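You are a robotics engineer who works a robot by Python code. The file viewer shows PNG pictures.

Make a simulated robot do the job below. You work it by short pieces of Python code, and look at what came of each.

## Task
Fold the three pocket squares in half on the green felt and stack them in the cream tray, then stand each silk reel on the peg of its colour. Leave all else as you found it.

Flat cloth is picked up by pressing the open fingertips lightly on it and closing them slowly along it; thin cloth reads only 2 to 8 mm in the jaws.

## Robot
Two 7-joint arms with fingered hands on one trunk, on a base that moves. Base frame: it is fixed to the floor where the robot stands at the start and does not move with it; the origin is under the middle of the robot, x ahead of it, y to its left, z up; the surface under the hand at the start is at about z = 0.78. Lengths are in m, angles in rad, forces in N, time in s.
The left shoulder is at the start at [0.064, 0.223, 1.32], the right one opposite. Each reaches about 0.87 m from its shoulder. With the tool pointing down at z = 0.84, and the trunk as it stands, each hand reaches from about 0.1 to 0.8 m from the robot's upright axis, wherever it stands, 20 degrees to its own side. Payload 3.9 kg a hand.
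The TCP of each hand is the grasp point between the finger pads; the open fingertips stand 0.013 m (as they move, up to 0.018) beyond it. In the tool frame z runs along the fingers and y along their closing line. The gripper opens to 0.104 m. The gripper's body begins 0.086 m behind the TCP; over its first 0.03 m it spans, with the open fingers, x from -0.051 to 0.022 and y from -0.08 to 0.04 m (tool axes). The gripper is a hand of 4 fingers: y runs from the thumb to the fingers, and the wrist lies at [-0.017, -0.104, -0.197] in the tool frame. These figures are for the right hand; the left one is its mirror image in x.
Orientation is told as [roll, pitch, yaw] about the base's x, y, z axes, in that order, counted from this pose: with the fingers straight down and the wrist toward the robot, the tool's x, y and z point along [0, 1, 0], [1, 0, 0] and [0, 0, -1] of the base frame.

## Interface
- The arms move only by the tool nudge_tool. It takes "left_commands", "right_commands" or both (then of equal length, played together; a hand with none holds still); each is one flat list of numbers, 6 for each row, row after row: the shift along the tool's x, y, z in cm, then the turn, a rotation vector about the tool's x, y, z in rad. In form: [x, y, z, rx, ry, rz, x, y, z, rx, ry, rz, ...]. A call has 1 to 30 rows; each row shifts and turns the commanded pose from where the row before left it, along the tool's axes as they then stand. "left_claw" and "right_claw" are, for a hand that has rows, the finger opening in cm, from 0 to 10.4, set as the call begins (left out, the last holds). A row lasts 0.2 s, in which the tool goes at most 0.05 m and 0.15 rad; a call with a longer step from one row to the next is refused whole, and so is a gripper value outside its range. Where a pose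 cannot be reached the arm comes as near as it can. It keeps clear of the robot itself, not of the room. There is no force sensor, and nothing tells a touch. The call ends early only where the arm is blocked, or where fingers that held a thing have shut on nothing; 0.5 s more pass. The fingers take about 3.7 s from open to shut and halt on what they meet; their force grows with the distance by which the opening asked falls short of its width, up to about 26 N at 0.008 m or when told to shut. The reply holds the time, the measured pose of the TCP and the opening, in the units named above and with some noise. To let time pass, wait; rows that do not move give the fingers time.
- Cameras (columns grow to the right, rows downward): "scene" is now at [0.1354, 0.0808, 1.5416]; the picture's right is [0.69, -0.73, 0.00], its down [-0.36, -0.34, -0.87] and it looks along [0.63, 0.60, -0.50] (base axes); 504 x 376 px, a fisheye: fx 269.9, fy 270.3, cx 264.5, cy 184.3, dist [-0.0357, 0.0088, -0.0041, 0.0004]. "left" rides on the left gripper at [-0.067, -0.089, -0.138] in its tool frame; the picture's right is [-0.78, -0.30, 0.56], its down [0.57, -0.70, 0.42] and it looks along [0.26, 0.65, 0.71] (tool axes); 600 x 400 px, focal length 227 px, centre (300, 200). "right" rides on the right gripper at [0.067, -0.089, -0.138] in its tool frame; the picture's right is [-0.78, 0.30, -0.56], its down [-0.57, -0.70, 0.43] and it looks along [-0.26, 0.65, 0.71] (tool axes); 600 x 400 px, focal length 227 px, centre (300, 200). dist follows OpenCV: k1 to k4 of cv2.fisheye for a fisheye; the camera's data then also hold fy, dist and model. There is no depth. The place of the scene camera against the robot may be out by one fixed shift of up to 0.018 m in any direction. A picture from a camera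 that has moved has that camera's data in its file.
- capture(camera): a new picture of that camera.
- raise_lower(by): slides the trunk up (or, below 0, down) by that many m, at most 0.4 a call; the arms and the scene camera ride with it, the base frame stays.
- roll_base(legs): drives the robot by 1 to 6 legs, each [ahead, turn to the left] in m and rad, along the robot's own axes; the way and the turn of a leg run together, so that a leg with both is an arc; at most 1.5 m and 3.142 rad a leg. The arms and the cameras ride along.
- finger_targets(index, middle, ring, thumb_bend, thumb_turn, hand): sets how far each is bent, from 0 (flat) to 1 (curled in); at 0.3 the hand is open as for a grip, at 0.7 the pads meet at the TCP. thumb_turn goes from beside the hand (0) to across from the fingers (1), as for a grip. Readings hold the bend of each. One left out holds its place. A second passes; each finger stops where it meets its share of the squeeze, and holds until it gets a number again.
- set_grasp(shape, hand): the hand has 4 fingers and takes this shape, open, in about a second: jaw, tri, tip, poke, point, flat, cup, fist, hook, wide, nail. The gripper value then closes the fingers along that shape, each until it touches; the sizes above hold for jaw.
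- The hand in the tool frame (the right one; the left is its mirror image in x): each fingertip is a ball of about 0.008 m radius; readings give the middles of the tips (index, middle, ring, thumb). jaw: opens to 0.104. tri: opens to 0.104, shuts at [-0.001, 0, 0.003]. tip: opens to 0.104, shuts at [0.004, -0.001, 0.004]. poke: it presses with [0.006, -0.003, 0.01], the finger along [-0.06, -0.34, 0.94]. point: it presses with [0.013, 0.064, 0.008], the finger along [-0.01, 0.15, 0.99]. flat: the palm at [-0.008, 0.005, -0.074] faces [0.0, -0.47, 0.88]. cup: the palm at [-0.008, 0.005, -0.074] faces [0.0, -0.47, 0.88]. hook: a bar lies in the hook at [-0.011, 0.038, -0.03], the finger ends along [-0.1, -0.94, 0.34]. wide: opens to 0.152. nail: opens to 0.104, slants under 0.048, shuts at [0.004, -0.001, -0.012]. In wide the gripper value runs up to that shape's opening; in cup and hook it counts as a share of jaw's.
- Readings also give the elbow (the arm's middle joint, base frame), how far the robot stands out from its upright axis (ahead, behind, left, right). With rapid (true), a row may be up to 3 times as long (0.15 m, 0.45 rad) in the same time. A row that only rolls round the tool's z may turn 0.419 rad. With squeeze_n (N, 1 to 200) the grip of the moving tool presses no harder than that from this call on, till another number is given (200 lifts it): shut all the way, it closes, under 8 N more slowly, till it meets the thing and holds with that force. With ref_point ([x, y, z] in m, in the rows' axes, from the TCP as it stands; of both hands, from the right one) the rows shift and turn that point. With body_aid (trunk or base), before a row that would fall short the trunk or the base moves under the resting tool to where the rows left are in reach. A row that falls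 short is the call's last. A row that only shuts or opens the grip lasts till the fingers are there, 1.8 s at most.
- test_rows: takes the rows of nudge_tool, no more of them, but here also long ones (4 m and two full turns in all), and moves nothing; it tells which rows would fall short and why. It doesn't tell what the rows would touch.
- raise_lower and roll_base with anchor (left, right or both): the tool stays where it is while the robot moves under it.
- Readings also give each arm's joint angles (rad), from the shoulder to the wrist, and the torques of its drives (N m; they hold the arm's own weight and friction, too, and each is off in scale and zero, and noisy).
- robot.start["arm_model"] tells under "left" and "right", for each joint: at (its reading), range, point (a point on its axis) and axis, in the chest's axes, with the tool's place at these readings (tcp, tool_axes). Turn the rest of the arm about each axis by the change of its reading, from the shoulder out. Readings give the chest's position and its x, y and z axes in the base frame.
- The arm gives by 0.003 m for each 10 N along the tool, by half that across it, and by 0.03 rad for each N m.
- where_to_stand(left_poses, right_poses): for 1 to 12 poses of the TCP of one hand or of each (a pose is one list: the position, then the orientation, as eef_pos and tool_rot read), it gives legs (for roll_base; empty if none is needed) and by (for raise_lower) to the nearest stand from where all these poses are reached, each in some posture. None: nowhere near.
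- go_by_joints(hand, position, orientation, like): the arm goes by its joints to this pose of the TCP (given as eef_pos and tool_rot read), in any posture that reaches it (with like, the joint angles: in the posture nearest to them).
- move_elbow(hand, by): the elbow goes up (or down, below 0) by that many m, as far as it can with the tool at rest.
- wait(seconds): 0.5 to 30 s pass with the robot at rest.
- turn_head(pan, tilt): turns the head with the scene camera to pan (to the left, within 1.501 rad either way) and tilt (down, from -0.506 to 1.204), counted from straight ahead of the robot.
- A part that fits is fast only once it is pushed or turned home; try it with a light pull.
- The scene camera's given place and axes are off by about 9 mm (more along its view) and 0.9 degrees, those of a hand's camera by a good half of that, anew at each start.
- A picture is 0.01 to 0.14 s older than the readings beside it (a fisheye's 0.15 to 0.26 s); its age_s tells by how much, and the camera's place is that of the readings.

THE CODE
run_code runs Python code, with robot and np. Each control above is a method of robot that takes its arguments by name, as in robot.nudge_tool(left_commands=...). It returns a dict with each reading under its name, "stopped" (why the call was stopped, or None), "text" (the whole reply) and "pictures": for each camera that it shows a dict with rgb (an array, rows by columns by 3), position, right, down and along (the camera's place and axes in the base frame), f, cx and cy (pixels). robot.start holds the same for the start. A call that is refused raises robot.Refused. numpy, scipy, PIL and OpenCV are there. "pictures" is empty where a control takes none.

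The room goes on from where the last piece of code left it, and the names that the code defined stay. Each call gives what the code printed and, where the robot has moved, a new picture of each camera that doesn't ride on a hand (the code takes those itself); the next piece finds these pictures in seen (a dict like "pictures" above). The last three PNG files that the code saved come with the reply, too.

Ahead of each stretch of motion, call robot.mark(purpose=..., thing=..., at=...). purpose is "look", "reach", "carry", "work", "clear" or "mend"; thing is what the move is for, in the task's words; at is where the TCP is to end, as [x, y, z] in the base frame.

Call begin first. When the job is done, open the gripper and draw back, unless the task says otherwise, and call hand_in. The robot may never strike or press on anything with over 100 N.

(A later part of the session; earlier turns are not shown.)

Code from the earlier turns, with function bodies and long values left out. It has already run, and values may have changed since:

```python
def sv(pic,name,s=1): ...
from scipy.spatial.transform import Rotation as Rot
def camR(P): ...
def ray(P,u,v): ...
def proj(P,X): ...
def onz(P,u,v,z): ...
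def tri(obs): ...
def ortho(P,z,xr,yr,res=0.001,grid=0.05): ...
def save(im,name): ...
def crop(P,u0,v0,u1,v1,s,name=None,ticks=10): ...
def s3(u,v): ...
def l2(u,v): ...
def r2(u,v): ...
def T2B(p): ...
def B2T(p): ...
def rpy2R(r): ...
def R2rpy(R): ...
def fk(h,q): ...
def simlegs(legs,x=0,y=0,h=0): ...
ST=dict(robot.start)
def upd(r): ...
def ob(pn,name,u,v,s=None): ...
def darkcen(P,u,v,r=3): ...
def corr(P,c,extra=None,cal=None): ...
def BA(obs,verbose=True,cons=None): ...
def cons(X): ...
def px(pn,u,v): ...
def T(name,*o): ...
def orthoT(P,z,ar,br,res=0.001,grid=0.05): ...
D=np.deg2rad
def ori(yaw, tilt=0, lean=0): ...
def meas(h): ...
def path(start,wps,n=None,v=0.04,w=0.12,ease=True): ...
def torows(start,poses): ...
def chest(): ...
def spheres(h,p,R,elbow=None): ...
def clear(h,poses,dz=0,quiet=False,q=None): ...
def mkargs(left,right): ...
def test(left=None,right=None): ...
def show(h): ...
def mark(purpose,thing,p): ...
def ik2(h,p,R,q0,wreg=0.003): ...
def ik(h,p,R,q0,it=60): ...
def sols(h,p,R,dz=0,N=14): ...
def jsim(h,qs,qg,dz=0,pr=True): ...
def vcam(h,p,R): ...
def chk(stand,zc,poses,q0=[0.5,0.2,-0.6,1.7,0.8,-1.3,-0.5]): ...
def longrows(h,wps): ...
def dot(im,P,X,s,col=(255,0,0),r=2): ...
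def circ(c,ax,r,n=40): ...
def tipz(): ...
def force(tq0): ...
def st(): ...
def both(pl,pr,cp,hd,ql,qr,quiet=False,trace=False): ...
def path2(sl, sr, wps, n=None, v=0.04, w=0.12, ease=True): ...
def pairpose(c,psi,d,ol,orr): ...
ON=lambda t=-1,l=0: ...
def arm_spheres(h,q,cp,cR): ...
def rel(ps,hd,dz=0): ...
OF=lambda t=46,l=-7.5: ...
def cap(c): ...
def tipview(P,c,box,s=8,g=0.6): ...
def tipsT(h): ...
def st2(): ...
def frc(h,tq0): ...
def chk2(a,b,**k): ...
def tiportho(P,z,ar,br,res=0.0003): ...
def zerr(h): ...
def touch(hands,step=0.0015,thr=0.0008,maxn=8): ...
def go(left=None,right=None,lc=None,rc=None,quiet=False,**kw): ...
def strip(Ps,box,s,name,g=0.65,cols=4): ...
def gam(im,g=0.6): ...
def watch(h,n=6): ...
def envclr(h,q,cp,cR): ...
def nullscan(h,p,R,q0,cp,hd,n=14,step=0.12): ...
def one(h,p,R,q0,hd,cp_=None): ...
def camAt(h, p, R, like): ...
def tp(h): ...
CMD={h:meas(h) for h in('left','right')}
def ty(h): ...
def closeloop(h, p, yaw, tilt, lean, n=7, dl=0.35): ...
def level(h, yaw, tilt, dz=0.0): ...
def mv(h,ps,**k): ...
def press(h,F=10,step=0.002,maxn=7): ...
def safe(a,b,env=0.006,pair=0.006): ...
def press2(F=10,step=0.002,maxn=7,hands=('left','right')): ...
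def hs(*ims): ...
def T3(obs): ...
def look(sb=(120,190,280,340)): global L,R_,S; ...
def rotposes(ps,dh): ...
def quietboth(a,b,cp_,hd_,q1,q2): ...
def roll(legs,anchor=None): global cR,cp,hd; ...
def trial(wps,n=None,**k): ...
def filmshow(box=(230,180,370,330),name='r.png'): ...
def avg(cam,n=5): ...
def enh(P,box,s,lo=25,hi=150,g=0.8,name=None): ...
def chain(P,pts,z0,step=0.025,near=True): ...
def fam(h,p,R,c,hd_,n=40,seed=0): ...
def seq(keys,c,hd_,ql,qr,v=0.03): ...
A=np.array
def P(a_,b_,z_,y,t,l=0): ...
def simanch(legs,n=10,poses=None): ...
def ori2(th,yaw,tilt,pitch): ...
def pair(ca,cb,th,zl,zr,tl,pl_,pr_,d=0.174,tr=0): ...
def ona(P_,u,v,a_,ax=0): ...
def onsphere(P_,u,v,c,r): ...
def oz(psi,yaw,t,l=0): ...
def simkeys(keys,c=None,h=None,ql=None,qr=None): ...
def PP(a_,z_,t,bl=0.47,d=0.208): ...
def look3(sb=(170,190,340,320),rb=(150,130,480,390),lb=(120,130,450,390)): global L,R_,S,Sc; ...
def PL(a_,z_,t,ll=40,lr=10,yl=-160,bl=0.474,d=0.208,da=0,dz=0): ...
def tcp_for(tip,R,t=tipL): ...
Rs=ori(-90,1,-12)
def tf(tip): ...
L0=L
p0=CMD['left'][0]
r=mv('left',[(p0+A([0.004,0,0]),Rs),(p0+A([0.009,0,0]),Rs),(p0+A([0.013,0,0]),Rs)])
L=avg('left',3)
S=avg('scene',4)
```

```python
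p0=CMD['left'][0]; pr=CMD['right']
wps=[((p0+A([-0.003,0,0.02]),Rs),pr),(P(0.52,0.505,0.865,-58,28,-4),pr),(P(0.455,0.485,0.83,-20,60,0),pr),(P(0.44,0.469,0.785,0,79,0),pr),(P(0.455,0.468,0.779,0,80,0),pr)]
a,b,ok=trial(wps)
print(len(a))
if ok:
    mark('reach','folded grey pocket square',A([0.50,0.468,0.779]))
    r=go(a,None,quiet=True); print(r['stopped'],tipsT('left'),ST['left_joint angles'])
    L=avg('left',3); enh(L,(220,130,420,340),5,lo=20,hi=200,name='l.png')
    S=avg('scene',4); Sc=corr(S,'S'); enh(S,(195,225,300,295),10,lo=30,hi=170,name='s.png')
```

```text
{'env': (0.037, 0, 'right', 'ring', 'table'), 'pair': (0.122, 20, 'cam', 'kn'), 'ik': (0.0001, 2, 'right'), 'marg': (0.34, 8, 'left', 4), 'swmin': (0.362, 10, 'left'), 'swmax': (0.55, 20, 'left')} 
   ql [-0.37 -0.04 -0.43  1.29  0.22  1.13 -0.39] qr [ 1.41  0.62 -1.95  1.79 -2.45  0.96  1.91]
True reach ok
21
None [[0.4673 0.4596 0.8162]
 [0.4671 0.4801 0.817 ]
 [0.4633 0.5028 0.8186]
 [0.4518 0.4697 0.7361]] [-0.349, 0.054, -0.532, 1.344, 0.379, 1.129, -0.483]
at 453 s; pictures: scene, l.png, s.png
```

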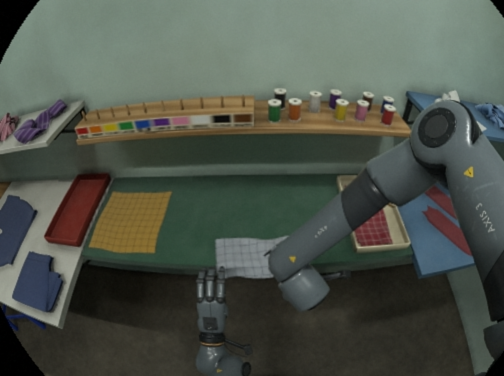

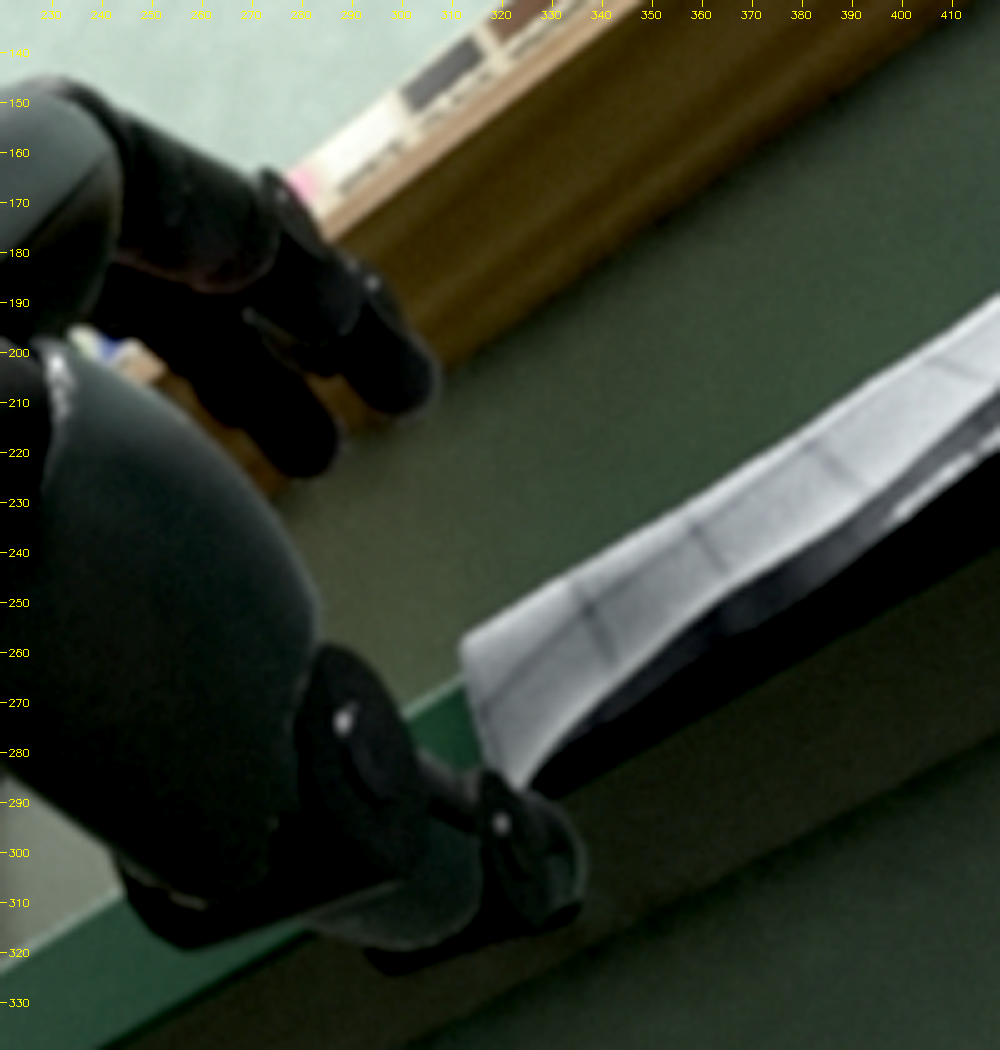

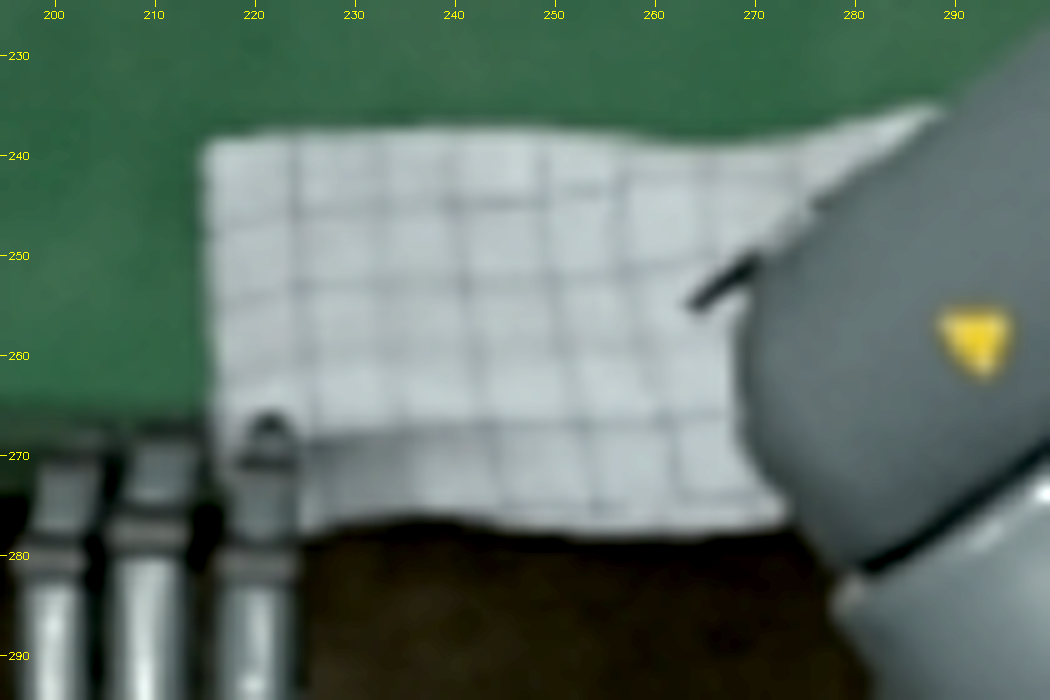

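```python
print(B2T(L['position']))
for a_ in (0.498,0.505):
    print(a_,'top',ona(L,304,267,a_).round(4),ona(L,222,322,a_).round(4),'bot',ona(L,242,338,a_).round(4),ona(L,278,316,a_).round(4))
for nm,uv in (('crest',(312,258)),('l1',(316,271)),('upc',(319,288)),('up1',(343,264)),('up2',(365,246)),('lo',(345,274)),('lo2',(372,253)),('lo3',(400,233))):
    print(nm,[ona(L,*uv,a_).round(3) for a_ in (0.47,0.48,0.49)])
print([T3([(Sc,*s_),(L,*l_)]) for s_,l_ in (((227,277),(343,264)),((235.5,276.5),(365,246)))])
L=avg('left',8); enh(L,(295,215,415,305),10,lo=0,hi=110,g=0.6,name='l.png')
```

```text
[0.3059 0.4012 0.7147]
0.498 top [0.498  0.4905 0.7741] [0.498  0.6029 0.7716] bot [0.498  0.5818 0.7478] [0.498  0.5345 0.7485]
0.505 top [0.505  0.4938 0.7762] [0.505  0.6103 0.7737] bot [0.505  0.5884 0.749 ] [0.505  0.5393 0.7497]
crest [array([0.47 , 0.468, 0.768]), array([0.48 , 0.472, 0.771]), array([0.49 , 0.476, 0.775])]
l1 [array([0.47 , 0.47 , 0.758]), array([0.48 , 0.474, 0.76 ]), array([0.49 , 0.478, 0.763])]
upc [array([0.47 , 0.473, 0.746]), array([0.48 , 0.478, 0.748]), array([0.49 , 0.482, 0.75 ])]
up1 [array([0.47 , 0.448, 0.752]), array([0.48 , 0.451, 0.754]), array([0.49 , 0.454, 0.756])]
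up2 [array([0.47 , 0.427, 0.755]), array([0.48 , 0.429, 0.757]), array([0.49 , 0.431, 0.759])]
lo [array([0.47 , 0.45 , 0.745]), array([0.48 , 0.453, 0.747]), array([0.49 , 0.456, 0.749])]
lo2 [array([0.47 , 0.426, 0.748]), array([0.48 , 0.427, 0.75 ]), array([0.49 , 0.429, 0.752])]
lo3 [array([0.47 , 0.403, 0.75 ]), array([0.48 , 0.403, 0.752]), array([0.49 , 0.403, 0.754])]
[array([0.48 , 0.451, 0.754]), array([0.48 , 0.429, 0.757])]
at 453 s; pictures: l.png
```

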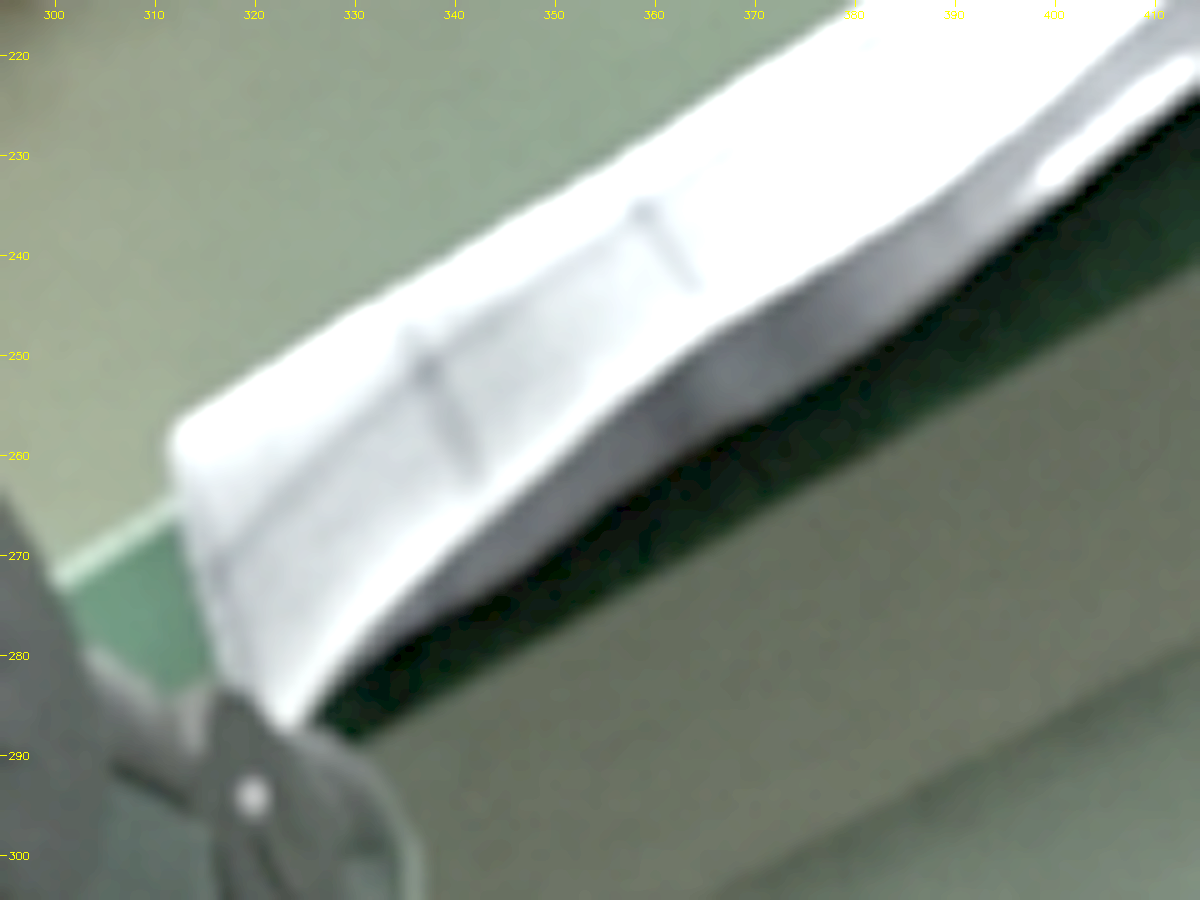

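```python
R80=ori(0,80,0)
a=path(CMD['left'],[(A([0.468,0.463,0.7735]),R80),(A([0.502,0.4615,0.7735]),R80)],n=5)
if safe(a,None):
    r=mv('left',a); print(r['stopped'],tipsT('left'))
    film=[cap('left')]
    ka=np.interp(np.arange(1,14),[0,4,7,10,13],[0.502,0.499,0.495,0.4915,0.487]); kz=np.interp(np.arange(1,14),[0,13],[0.7745,0.781])
    r=mv('left',[(A([x,0.4615,z]),R80) for x,z in zip(ka,kz)],c=0); print(r['stopped'],ST['left_grip_width'])
    film.append(cap('left')); watch('left',4); filmshow((250,190,380,320),'l.png')
    S=avg('scene',4); Sc=corr(S,'S'); enh(S,(195,225,300,295),10,lo=30,hi=170,name='s.png')
    R_=avg('right',2); enh(R_,(300,250,520,400),5,lo=10,hi=200,name='r.png')
```

```text
{'env': (0.025, 4, 'left', 'ring', 'table'), 'pair': (0.095, 4, 'cam', 'kn'), 'ik': (0.0001, 2, 'right'), 'marg': (0.37, 0, 'right', 3), 'swmin': (0.417, 2, 'right'), 'swmax': (0.568, 4, 'left')} 
   ql [-0.2   0.03 -0.51  1.22  0.43  1.12 -0.49] qr [ 1.54  0.55 -2.07  1.79 -2.4   0.89  2.03]
None [[0.5143 0.4533 0.8107]
 [0.5141 0.4738 0.8116]
 [0.5104 0.4964 0.8132]
 [0.4989 0.4635 0.7306]]
None 0.0016
458.2 0.0 [[-0.007, -0.001, 0.0023], [0.0108, -0.0019, 0.0027], [-0.0011, -0.0142, 0.0011]] [0.7807 0.7798 0.7679] [ 7.9 -1.1 -3.1]
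at 458 s; pictures: scene, l.png, s.png, r.png
```

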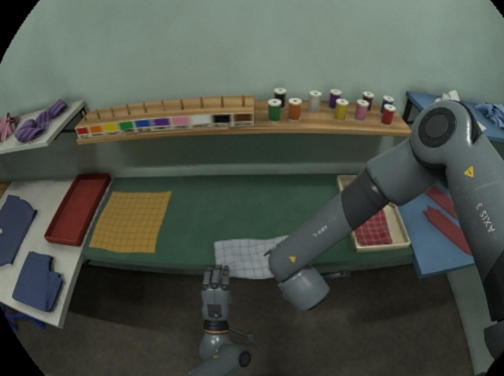

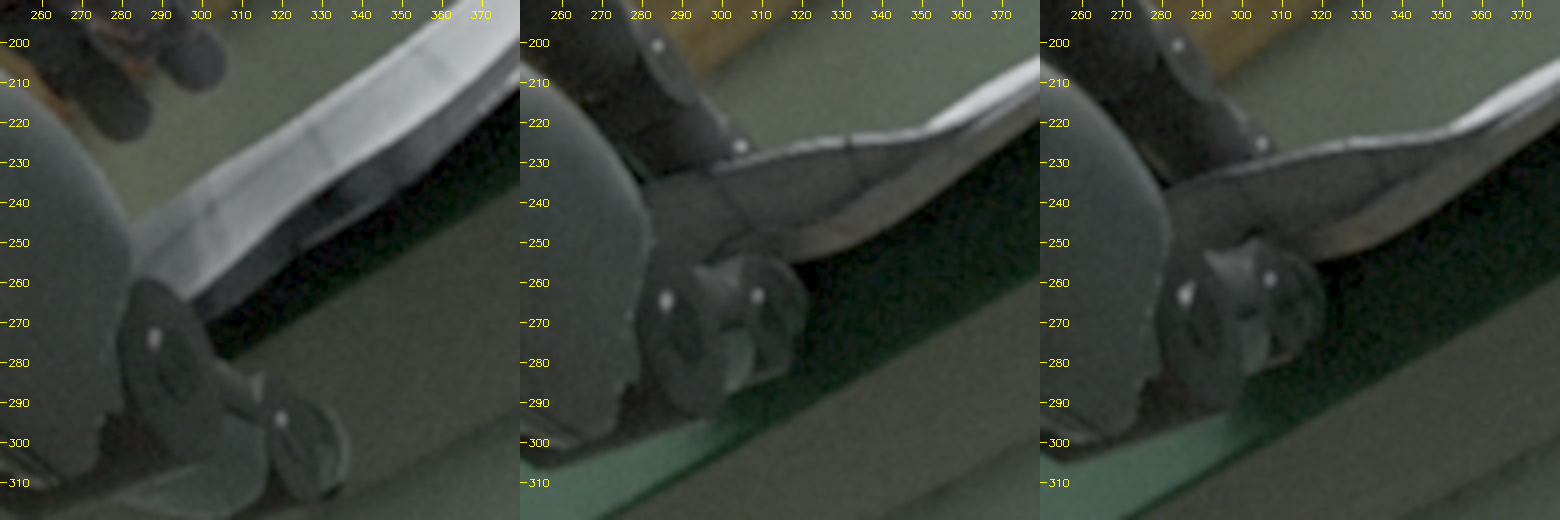

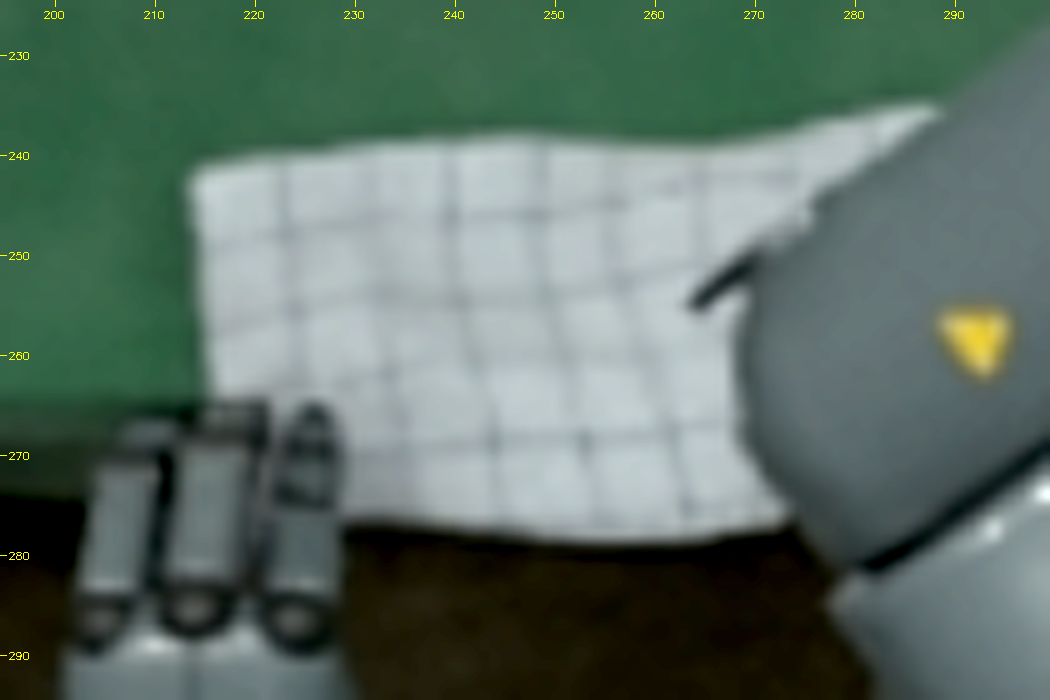

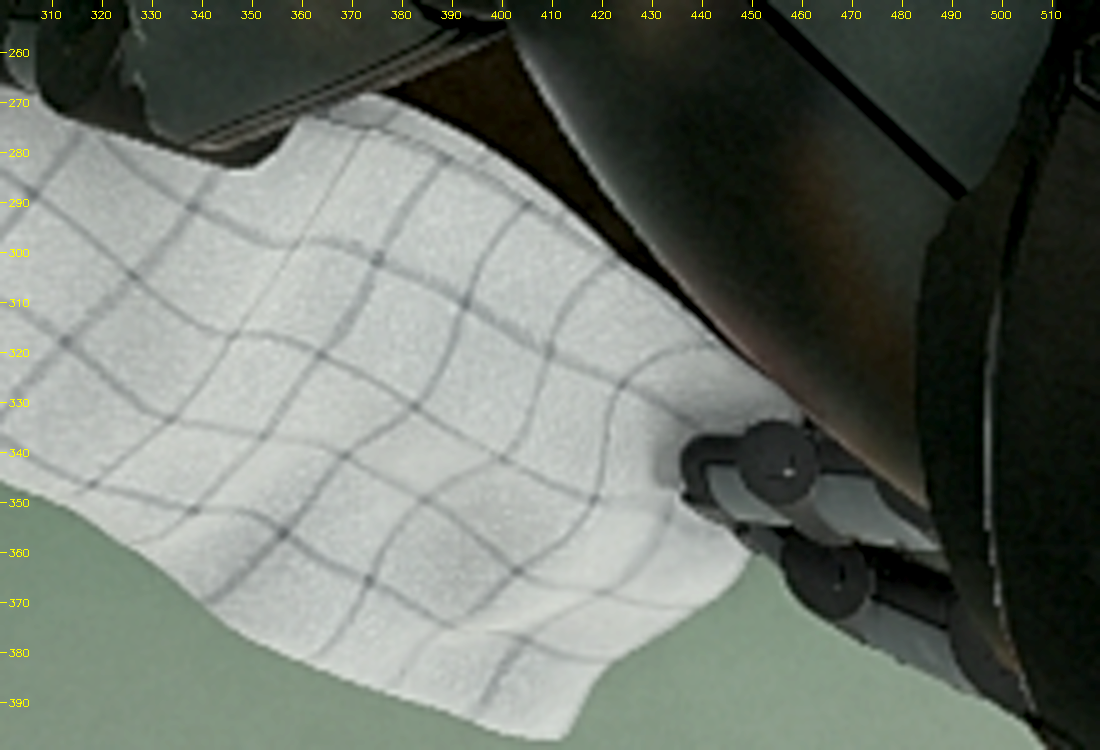

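```python
L=avg('left',12); enh(L,(265,205,385,305),10,lo=0,hi=70,g=0.7,name='l.png'); print(ST['left_fingertips'],meas('left')[0],CMD['left'][0],tipsT('left'))
enh(L,(350,120,560,260),6,lo=0,hi=160,g=0.6,name='r.png')
```

```text
[[-0.007, -0.001, 0.0023], [0.0108, -0.0019, 0.0027], [0.029, 0.0008, 0.0], [-0.0011, -0.0142, 0.0011]] [0.4851 0.4622 0.7821] [0.487  0.4615 0.781 ] [[0.4872 0.4552 0.7807]
 [0.4873 0.473  0.7798]
 [0.485  0.4912 0.783 ]
 [0.4837 0.4612 0.7679]]
at 458 s; pictures: l.png, r.png
```

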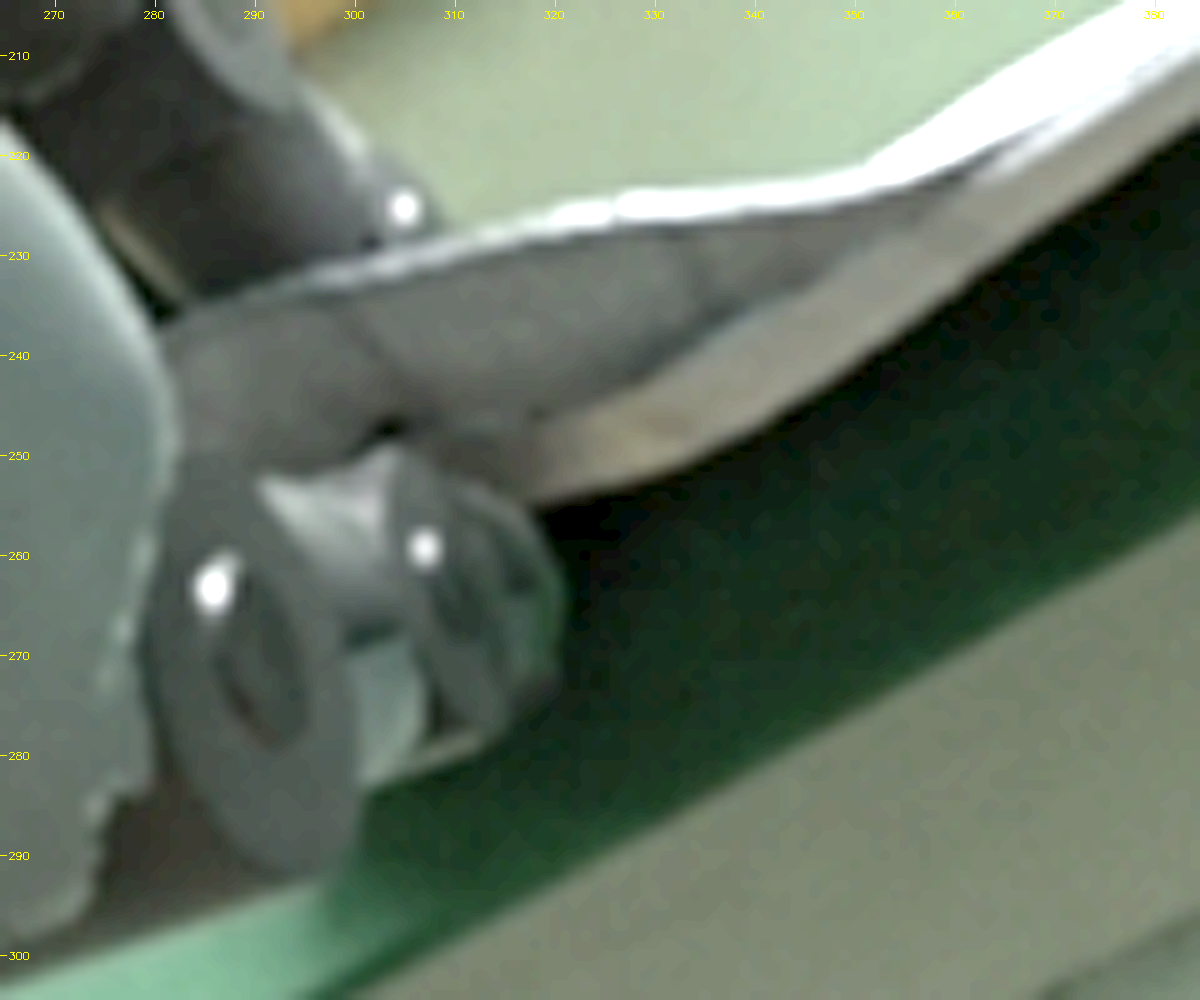

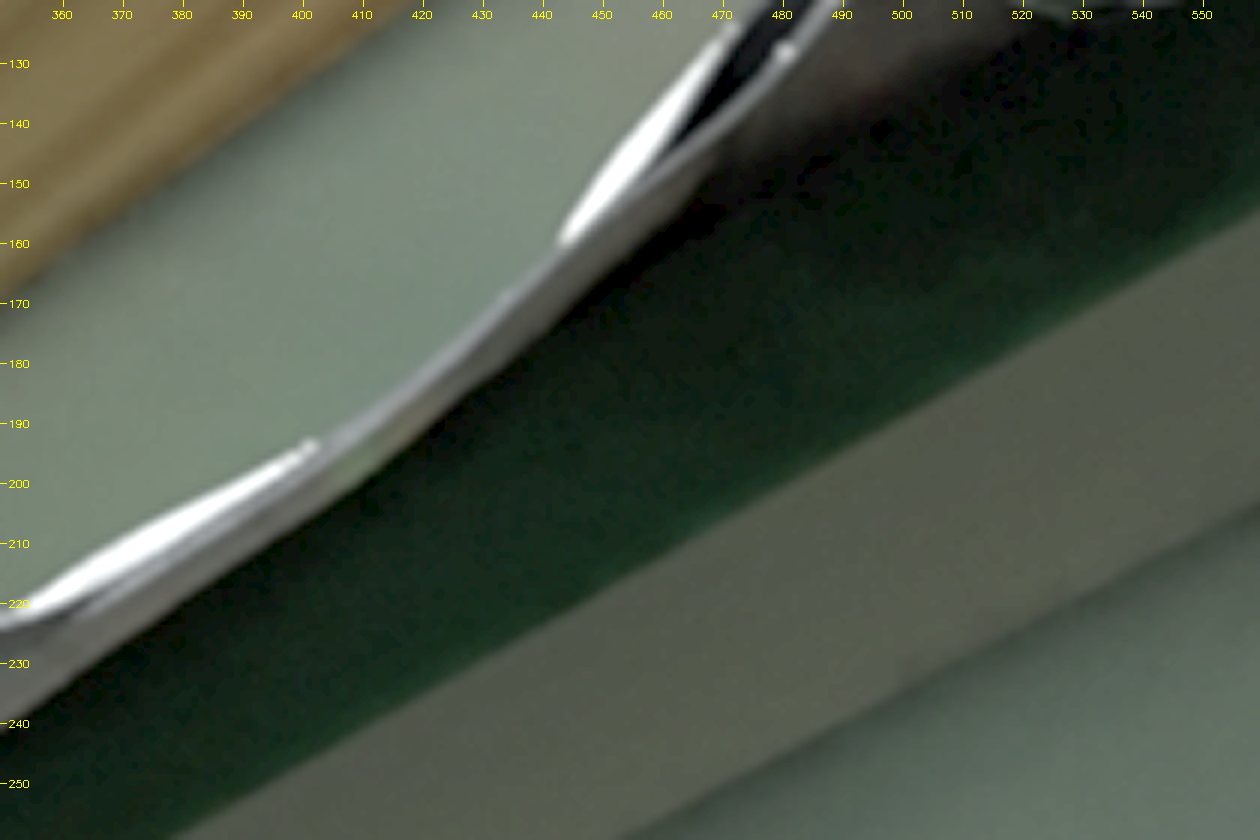

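```python
def ride(pose,c0,h0,c1,h1):
    Rz=Rot.from_euler('z',D(h1-h0)).as_matrix(); p=pose[0].copy(); p[:2]=A(c1[:2])+Rz[:2,:2]@(p[:2]-A(c0[:2])); return (p,Rz@pose[1])
def legend(c,h,legs):
    c=A(c,float).copy(); h=D(h)
    for d,t in legs:
        ch=d*(np.sinc(t/2/np.pi)); c[:2]+=ch*A([np.cos(h+t/2),np.sin(h+t/2)]); h+=t
    return c,np.degrees(h)
def PR(ca,cb,th,z,tl,pl_,pr_,d=0.196,tr=0,yl=-88,yr=86):
    u=A([np.cos(D(th)),np.sin(D(th))])*d/2
    return ((A([ca+u[0],cb+u[1],z]),ori2(th,yl,tl,pl_)),(A([ca-u[0],cb-u[1],z]),ori2(th,yr,tr,pr_)))
cp,cR=chest(); hd=np.degrees(np.arctan2(cR[1,0],cR[0,0])); print(cp,hd)
legs=[[0.228,-0.309]]; c1,h1=legend(cp,hd,legs); print(c1,h1)
fin0=PR(0.645,0.17,14,0.925,44,0,0)
car=tuple(ride(p,c1,h1,cp,hd) for p in fin0); print(car[0][0],car[1][0])
keys=[(CMD['left'],CMD['right']),(P(0.487,0.4615,0.83,0,66),P(0.487,0.2655,0.83,179.5,55)),PR(0.49,0.363,88,0.90,3,42,35),PR(0.475,0.355,60,0.925,25,18,15),car]
ql,qr=simkeys(keys)
for f in (0.33,0.66,1):
    c_,h_=legend(cp,hd,[[legs[0][0]*f,legs[0][1]*f]]); W,_=quietboth([ride(car[0],cp,hd,c_,h_)],[ride(car[1],cp,hd,c_,h_)],c_,h_,ql,qr); print(f,W['env'])
keys2=[fin0,PR(0.657,0.07,3,0.925,46,0,0),PR(0.657,-0.02,0,0.915,45,0,0),PR(0.657,-0.02,0,0.885,42,0,0),PR(0.657,0.03,0,0.85,34,0,0),PR(0.657,0.065,0,0.82,28,0,0)]
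simkeys(keys2,c1,h1,ql,qr)
```

```text
[-0.0063  0.3467  1.2182] -1.3190515731279797
[0.2172 0.3066 1.2182] -19.02344744267042
[0.5261 0.3982 0.925 ] [0.3594 0.2952 0.925 ]
[0.487  0.4615 0.83  ] [0.487  0.2655 0.83  ] (0.037, 0, 'right', 'ring', 'table') 0.096 0.0001 (0.37, 0, 'right', 3) 0.402 0.556 
     [-0.43  0.19 -0.58  1.86  0.87  0.64 -0.94] [ 1.6   0.71 -1.98  1.8  -1.97  0.85  1.61]
[0.4934 0.4609 0.9   ] [0.4866 0.2651 0.9   ] (0.061, 0, 'right', 'ring', 'table') 0.083 0.0274 (0.03, 4, 'left', 2) 0.349 0.463 
     [-0.61 -0.27 -0.44  2.01 -1.17 -0.21  0.75] [ 1.54  0.89 -1.75  1.7  -1.41  1.08  1.1 ]
[0.524  0.4399 0.925 ] [0.426  0.2701 0.925 ] (0.134, 0, 'right', 'index', 'table') 0.04 0.0002 (0.2, 0, 'left', 2) 0.34 0.424 
     [-0.08  0.12 -0.64  2.08 -0.62 -1.08  0.08] [ 1.42  1.04 -1.66  1.77 -1.06  1.07  1.29]
[0.5261 0.3982 0.925 ] [0.3594 0.2952 0.925 ] (0.156, 8, 'left', 'index', 'table') 0.027 0.0 (0.4, 7, 'left', 4) 0.349 0.413 
     [ 0.1   0.29 -0.73  2.11 -0.27 -1.17 -0.35] [ 1.35  1.13 -1.69  1.94 -0.95  0.85  1.73]
0.33 (0.108, 0, 'left', 'kn', 'shelf')
0.66 (0.05, 0, 'left', 'kn', 'shelf')
1 (0.014, 0, 'left', 'palm2', 'shelf')
[0.7549 0.0751 0.925 ] [0.5591 0.0649 0.925 ] (0.008, 6, 'left', 'palm3', 'shelf') 0.024 0.0 (0.4, 0, 'left', 4) 0.357 0.434 
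     [ 0.35  0.15 -0.8   1.81 -0.18 -1.06 -0.39] [ 1.28  1.35 -1.67  1.93 -0.88  0.85  1.65]
[ 0.755 -0.02   0.915] [ 0.559 -0.02   0.915] (0.008, 0, 'left', 'palm3', 'shelf') 0.024 0.0 (0.39, 6, 'left', 2) 0.378 0.506 
     [ 0.56 -0.01 -0.86  1.47 -0.16 -0.98 -0.3 ] [ 1.2   1.46 -1.66  1.81 -0.78  0.95  1.44]
[ 0.755 -0.02   0.885] [ 0.559 -0.02   0.885] (0.015, 0, 'left', 'palm3', 'shelf') 0.026 0.0 (0.4, 0, 'left', 2) 0.409 0.518 
     [ 0.57  0.01 -0.89  1.42 -0.11 -0.93 -0.25] [ 1.16  1.42 -1.68  1.77 -0.78  0.9   1.4 ]
[0.755 0.03  0.85 ] [0.559 0.03  0.85 ] (0.016, 5, 'left', 'wrist', 'shelf') 0.028 0.0 (0.42, 0, 'left', 2) 0.412 0.518 
     [ 0.49  0.13 -0.85  1.54  0.07 -0.94 -0.31] [ 1.14  1.3  -1.72  1.79 -0.85  0.77  1.49]
[0.755 0.065 0.82 ] [0.559 0.065 0.82 ] (0.015, 1, 'left', 'wrist', 'shelf') 0.029 0.0 (0.53, 0, 'left', 2) 0.412 0.502 
     [ 0.43  0.21 -0.82  1.59  0.21 -0.94 -0.37] [ 1.12  1.19 -1.75  1.77 -0.89  0.68  1.54]
at 458 s; pictures: none, as the robot has not moved
```

```python
def PR(ca,cb,th,z,tl,pl_,pr_,d=0.196,tr=0,yl=-88,yr=86,dz=0.0):
    u=A([np.cos(D(th)),np.sin(D(th))])*d/2
    return ((A([ca+u[0],cb+u[1],z]),ori2(th,yl,tl,pl_)),(A([ca-u[0],cb-u[1],z+dz]),ori2(th,yr,tr,pr_)))
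fin0=PR(0.645,0.17,14,0.912,45,0,0,dz=0.01)
car=tuple(ride(p,c1,h1,cp,hd) for p in fin0)
wps=[(P(0.492,0.4615,0.82,0,68),P(0.492,0.2655,0.82,179.5,57)),PR(0.52,0.363,85,0.885,6,44,35,dz=0.003),PR(0.495,0.355,60,0.912,26,20,15,dz=0.008),car]
ql,qr=simkeys([(CMD['left'],CMD['right'])]+wps)
a,b,ok=trial(wps); print(len(a))
```

```text
[0.492  0.4615 0.82  ] [0.492  0.2655 0.82  ] (0.037, 0, 'right', 'ring', 'table') 0.096 0.0001 (0.37, 0, 'right', 3) 0.408 0.556 
     [-0.37  0.21 -0.6   1.78  0.85  0.72 -0.88] [ 1.59  0.69 -1.99  1.78 -2.04  0.84  1.66]
[0.5285 0.4606 0.885 ] [0.5115 0.2654 0.888 ] (0.05, 0, 'right', 'index', 'table') 0.077 0.0358 (0.03, 5, 'left', 2) 0.386 0.48 
     [-0.49 -0.32 -0.28  1.85 -1.59 -0.1   1.12] [ 1.5   0.86 -1.74  1.59 -1.38  1.05  1.05]
[0.544  0.4399 0.912 ] [0.446  0.2701 0.92  ] (0.114, 0, 'left', 'thumbbase', 'table') 0.046 0.0002 (0.2, 0, 'left', 2) 0.369 0.448 
     [-0.06  0.12 -0.62  1.98 -0.67 -0.98  0.14] [ 1.41  1.   -1.65  1.68 -1.04  1.1   1.25]
[0.5261 0.3982 0.912 ] [0.3594 0.2952 0.922 ] (0.143, 8, 'left', 'index', 'table') 0.021 0.0 (0.43, 7, 'left', 4) 0.362 0.433 
     [ 0.08  0.3  -0.75  2.08 -0.31 -1.12 -0.32] [ 1.34  1.13 -1.68  1.94 -0.96  0.85  1.74]
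{'env': (0.037, 0, 'right', 'ring', 'table'), 'pair': (0.019, 17, 'housing', 'kn'), 'ik': (0.0388, 5, 'left'), 'marg': (0.03, 5, 'left', 2), 'swmin': (0.363, 17, 'left'), 'swmax': (0.541, 0, 'left')} 
   ql [ 0.03  0.22 -0.71  2.08 -0.33 -1.1  -0.41] qr [ 1.44  1.13 -1.8   1.95 -0.87  0.79  1.68]
False left hand would fall short: row 13, 14, 15, 16, 17 (row 13: joint 5, 7 at its end (1 is at the shoulder); short by 0.005 m and 0.122 rad; another posture of the
18
at 458 s; pictures: scene
```

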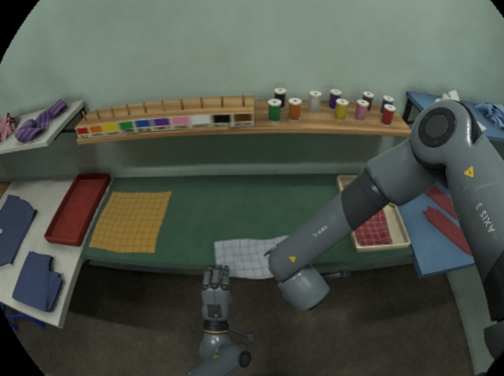

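```python
for y1,y2,t2,l2 in ((-8,-22,50,0),(-12,-28,50,-6),(-6,-16,50,-12),(-5,-12,48,-18)):
    wps=[(P(0.492,0.4615,0.82,y1,68,l2/2),P(0.492,0.2655,0.82,179.5,57)),(P(0.525,0.459,0.88,y2,t2,l2),(A([0.495,0.265,0.883]),ori2(81,86,0,35))),PR(0.495,0.355,55,0.912,28,20,15,dz=0.008),car]
    print(y1,y2,t2,l2); a,b,ok=trial(wps)
    if ok: break
```

```text
-8 -22 50 0
{'env': (0.037, 0, 'right', 'index', 'table'), 'pair': (0.018, 16, 'housing', 'kn'), 'ik': (0.0002, 10, 'left'), 'marg': (0.1, 7, 'left', 2), 'swmin': (0.364, 16, 'left'), 'swmax': (0.542, 0, 'left')} 
   ql [-0.03  0.1  -0.66  2.07 -0.36 -1.08 -0.53] qr [ 1.43  1.13 -1.79  1.95 -0.88  0.8   1.69]
True left hand would fall short: row 11, 12, 13, 14, 15, 16, 17 (row 11: joint 5 at its end (1 is at the shoulder); short by 0.008 m and 0.105 rad; another posture o
-12 -28 50 -6
{'env': (0.037, 0, 'right', 'index', 'table'), 'pair': (0.018, 16, 'housing', 'kn'), 'ik': (0.0003, 6, 'left'), 'marg': (0.06, 7, 'left', 2), 'swmin': (0.364, 16, 'left'), 'swmax': (0.544, 0, 'left')} 
   ql [-0.03  0.1  -0.66  2.07 -0.36 -1.08 -0.54] qr [ 1.42  1.13 -1.78  1.95 -0.88  0.8   1.69]
True left hand would fall short: row 11, 13, 14, 15, 16 (row 11: joint 5, 7 at its end (1 is at the shoulder); short by 0.005 m and 0.052 rad; another posture of the
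-6 -16 50 -12
{'env': (0.037, 0, 'right', 'index', 'table'), 'pair': (0.019, 16, 'housing', 'kn'), 'ik': (0.0296, 6, 'left'), 'marg': (0.03, 5, 'left', 2), 'swmin': (0.364, 16, 'left'), 'swmax': (0.543, 0, 'left')} 
   ql [-0.01  0.15 -0.68  2.07 -0.35 -1.09 -0.49] qr [ 1.43  1.13 -1.79  1.95 -0.88  0.8   1.69]
False left hand would fall short: row 12, 13, 14, 15, 16 (row 12: joint 5, 7 at its end (1 is at the shoulder); short by 0.003 m and 0.052 rad; another posture of the
-5 -12 48 -18
{'env': (0.037, 0, 'right', 'index', 'table'), 'pair': (0.032, 16, 'flange', 'kn'), 'ik': (0.129, 16, 'left'), 'marg': (0.03, 10, 'left', 5), 'swmin': (0.364, 16, 'left'), 'swmax': (0.544, 0, 'left')} 
   ql [ 0.52  0.81 -0.87  2.19  2.83  1.17 -2.97] qr [ 1.43  1.13 -1.78  1.95 -0.88  0.8   1.69]
False left hand would fall short: row 12, 13, 14, 15, 16 (row 12: joint 5, 7 at its end (1 is at the shoulder); short by 0.003 m and 0.052 rad; another posture of the
at 458 s; pictures: scene
```

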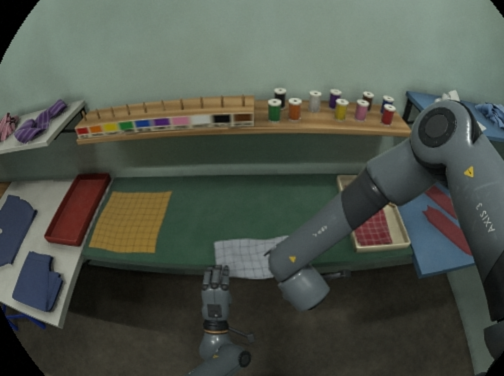

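```python
res=[]
for y2,l2 in ((-22,6),(-22,12),(-35,0),(-35,8),(-10,10),(-10,18),(-45,0),(-30,16)):
    wps=[(P(0.492,0.4615,0.82,y2/3,68,l2/2),P(0.492,0.2655,0.82,179.5,57)),(P(0.522,0.459,0.88,y2,50,l2),(A([0.492,0.265,0.883]),ori2(81,86,0,35))),PR(0.495,0.355,55,0.912,28,20,15,dz=0.008),car]
    a,b=path2(CMD['left'],CMD['right'],wps); t=robot.test_rows(**mkargs(a,b))['text']; print(y2,l2,len(a),t[:230])
```

```text
-22 6 17 every row is in reach
left fingertips at the last pose, as now bent (base frame): [[0.406, 0.518, 0.905], [0.414, 0.528, 0.917], [0.423, 0.534, 0.932], [0.398, 0.53, 0.911]]
right fingertips at the last pose, as now bent (base fra
-22 12 18 every row is in reach
left fingertips at the last pose, as now bent (base frame): [[0.406, 0.518, 0.904], [0.414, 0.528, 0.917], [0.423, 0.534, 0.932], [0.398, 0.53, 0.91]]
right fingertips at the last pose, as now bent (base fram
-35 0 18 every row is in reach
left fingertips at the last pose, as now bent (base frame): [[0.406, 0.518, 0.904], [0.414, 0.528, 0.917], [0.423, 0.534, 0.932], [0.398, 0.53, 0.91]]
right fingertips at the last pose, as now bent (base fram
-35 8 18 every row is in reach
left fingertips at the last pose, as now bent (base frame): [[0.406, 0.518, 0.905], [0.414, 0.528, 0.917], [0.423, 0.534, 0.932], [0.398, 0.53, 0.911]]
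right fingertips at the last pose, as now bent (base fra
-10 10 19 left hand would fall short: row 12, 13, 14, 15, 16, 17, 18 (row 12: joint 5 at its end (1 is at the shoulder); short by 0.007 m and 0.122 rad; another posture of the arm reaches the last pose; with body_aid the robot looks for a p
-10 18 20 every row is in reach
left fingertips at the last pose, as now bent (base frame): [[0.406, 0.518, 0.904], [0.414, 0.528, 0.917], [0.423, 0.535, 0.932], [0.398, 0.53, 0.91]]
right fingertips at the last pose, as now bent (base fram
-45 0 19 every row is in reach
left fingertips at the last pose, as now bent (base frame): [[0.406, 0.518, 0.904], [0.414, 0.528, 0.917], [0.423, 0.534, 0.932], [0.398, 0.53, 0.91]]
right fingertips at the last pose, as now bent (base fram
-30 16 19 every row is in reach
left fingertips at the last pose, as now bent (base frame): [[0.406, 0.518, 0.904], [0.414, 0.528, 0.917], [0.423, 0.534, 0.932], [0.398, 0.53, 0.91]]
right fingertips at the last pose, as now bent (base fram
at 458 s; pictures: scene
```

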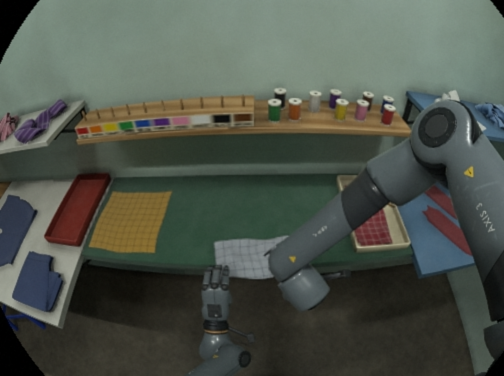

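```python
y2,l2=-30,8
wps=[(P(0.492,0.4615,0.82,y2/3,68,l2/2),P(0.492,0.2655,0.82,179.5,57)),(P(0.522,0.459,0.88,y2,50,l2),(A([0.492,0.265,0.883]),ori2(81,86,0,35))),PR(0.495,0.355,55,0.912,28,20,15,dz=0.008),car]
a,b,ok=trial(wps,n=22); print(max(np.linalg.norm(x[0]-y[0]) for x,y in zip(a,b)))
if ok:
    mark('carry','folded grey pocket square',A([0.755,0.065,0.82]))
    r=go(a,b); print(r['stopped'],ST['left_joint angles'],ST['right_joint angles'],ST['left_elbow'])
    S=avg('scene',3); L=avg('left',2); R_=avg('right',2); Sc=corr(S,'S')
    enh(S,(190,200,340,340),6,lo=10,hi=180,name='s.png'); enh(R_,(200,180,520,400),4,lo=10,hi=170,name='r.png'); enh(L,(180,150,500,400),4,lo=10,hi=170,name='l.png')
```

```text
{'env': (0.037, 1, 'right', 'index', 'table'), 'pair': (0.018, 21, 'housing', 'kn'), 'ik': (0.0001, 15, 'left'), 'marg': (0.23, 11, 'left', 2), 'swmin': (0.364, 21, 'left'), 'swmax': (0.546, 0, 'left')} 
   ql [-0.02  0.13 -0.67  2.07 -0.35 -1.09 -0.51] qr [ 1.39  1.13 -1.74  1.94 -0.91  0.82  1.71]
True reach ok
0.19632971036854518
left t 463.6 pos [0.5255 0.3997 0.9116] err [-0.0006  0.0015 -0.0004] rot [0.007 0.002 0.001] w 0.0 tq [8.65, -2.78, 2.34, 7.33, -1.33, 0.6, 0.04]
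right t 463.6 pos [0.3592 0.2951 0.9225] err [-0.0002 -0.      0.0005] rot [0.002 0.002 0.002] w 0.0 tq [14.12, 3.82, 6.92, -0.16, 0.95, 0.21, -0.09]
None [0.086, 0.316, -0.756, 2.086, -0.312, -1.126, -0.304] [1.611, 1.105, -2.007, 1.974, -0.709, 0.702, 1.567] [-0.0449, 0.646, 0.94]
at 464 s; pictures: scene, s.png, r.png, l.png
```

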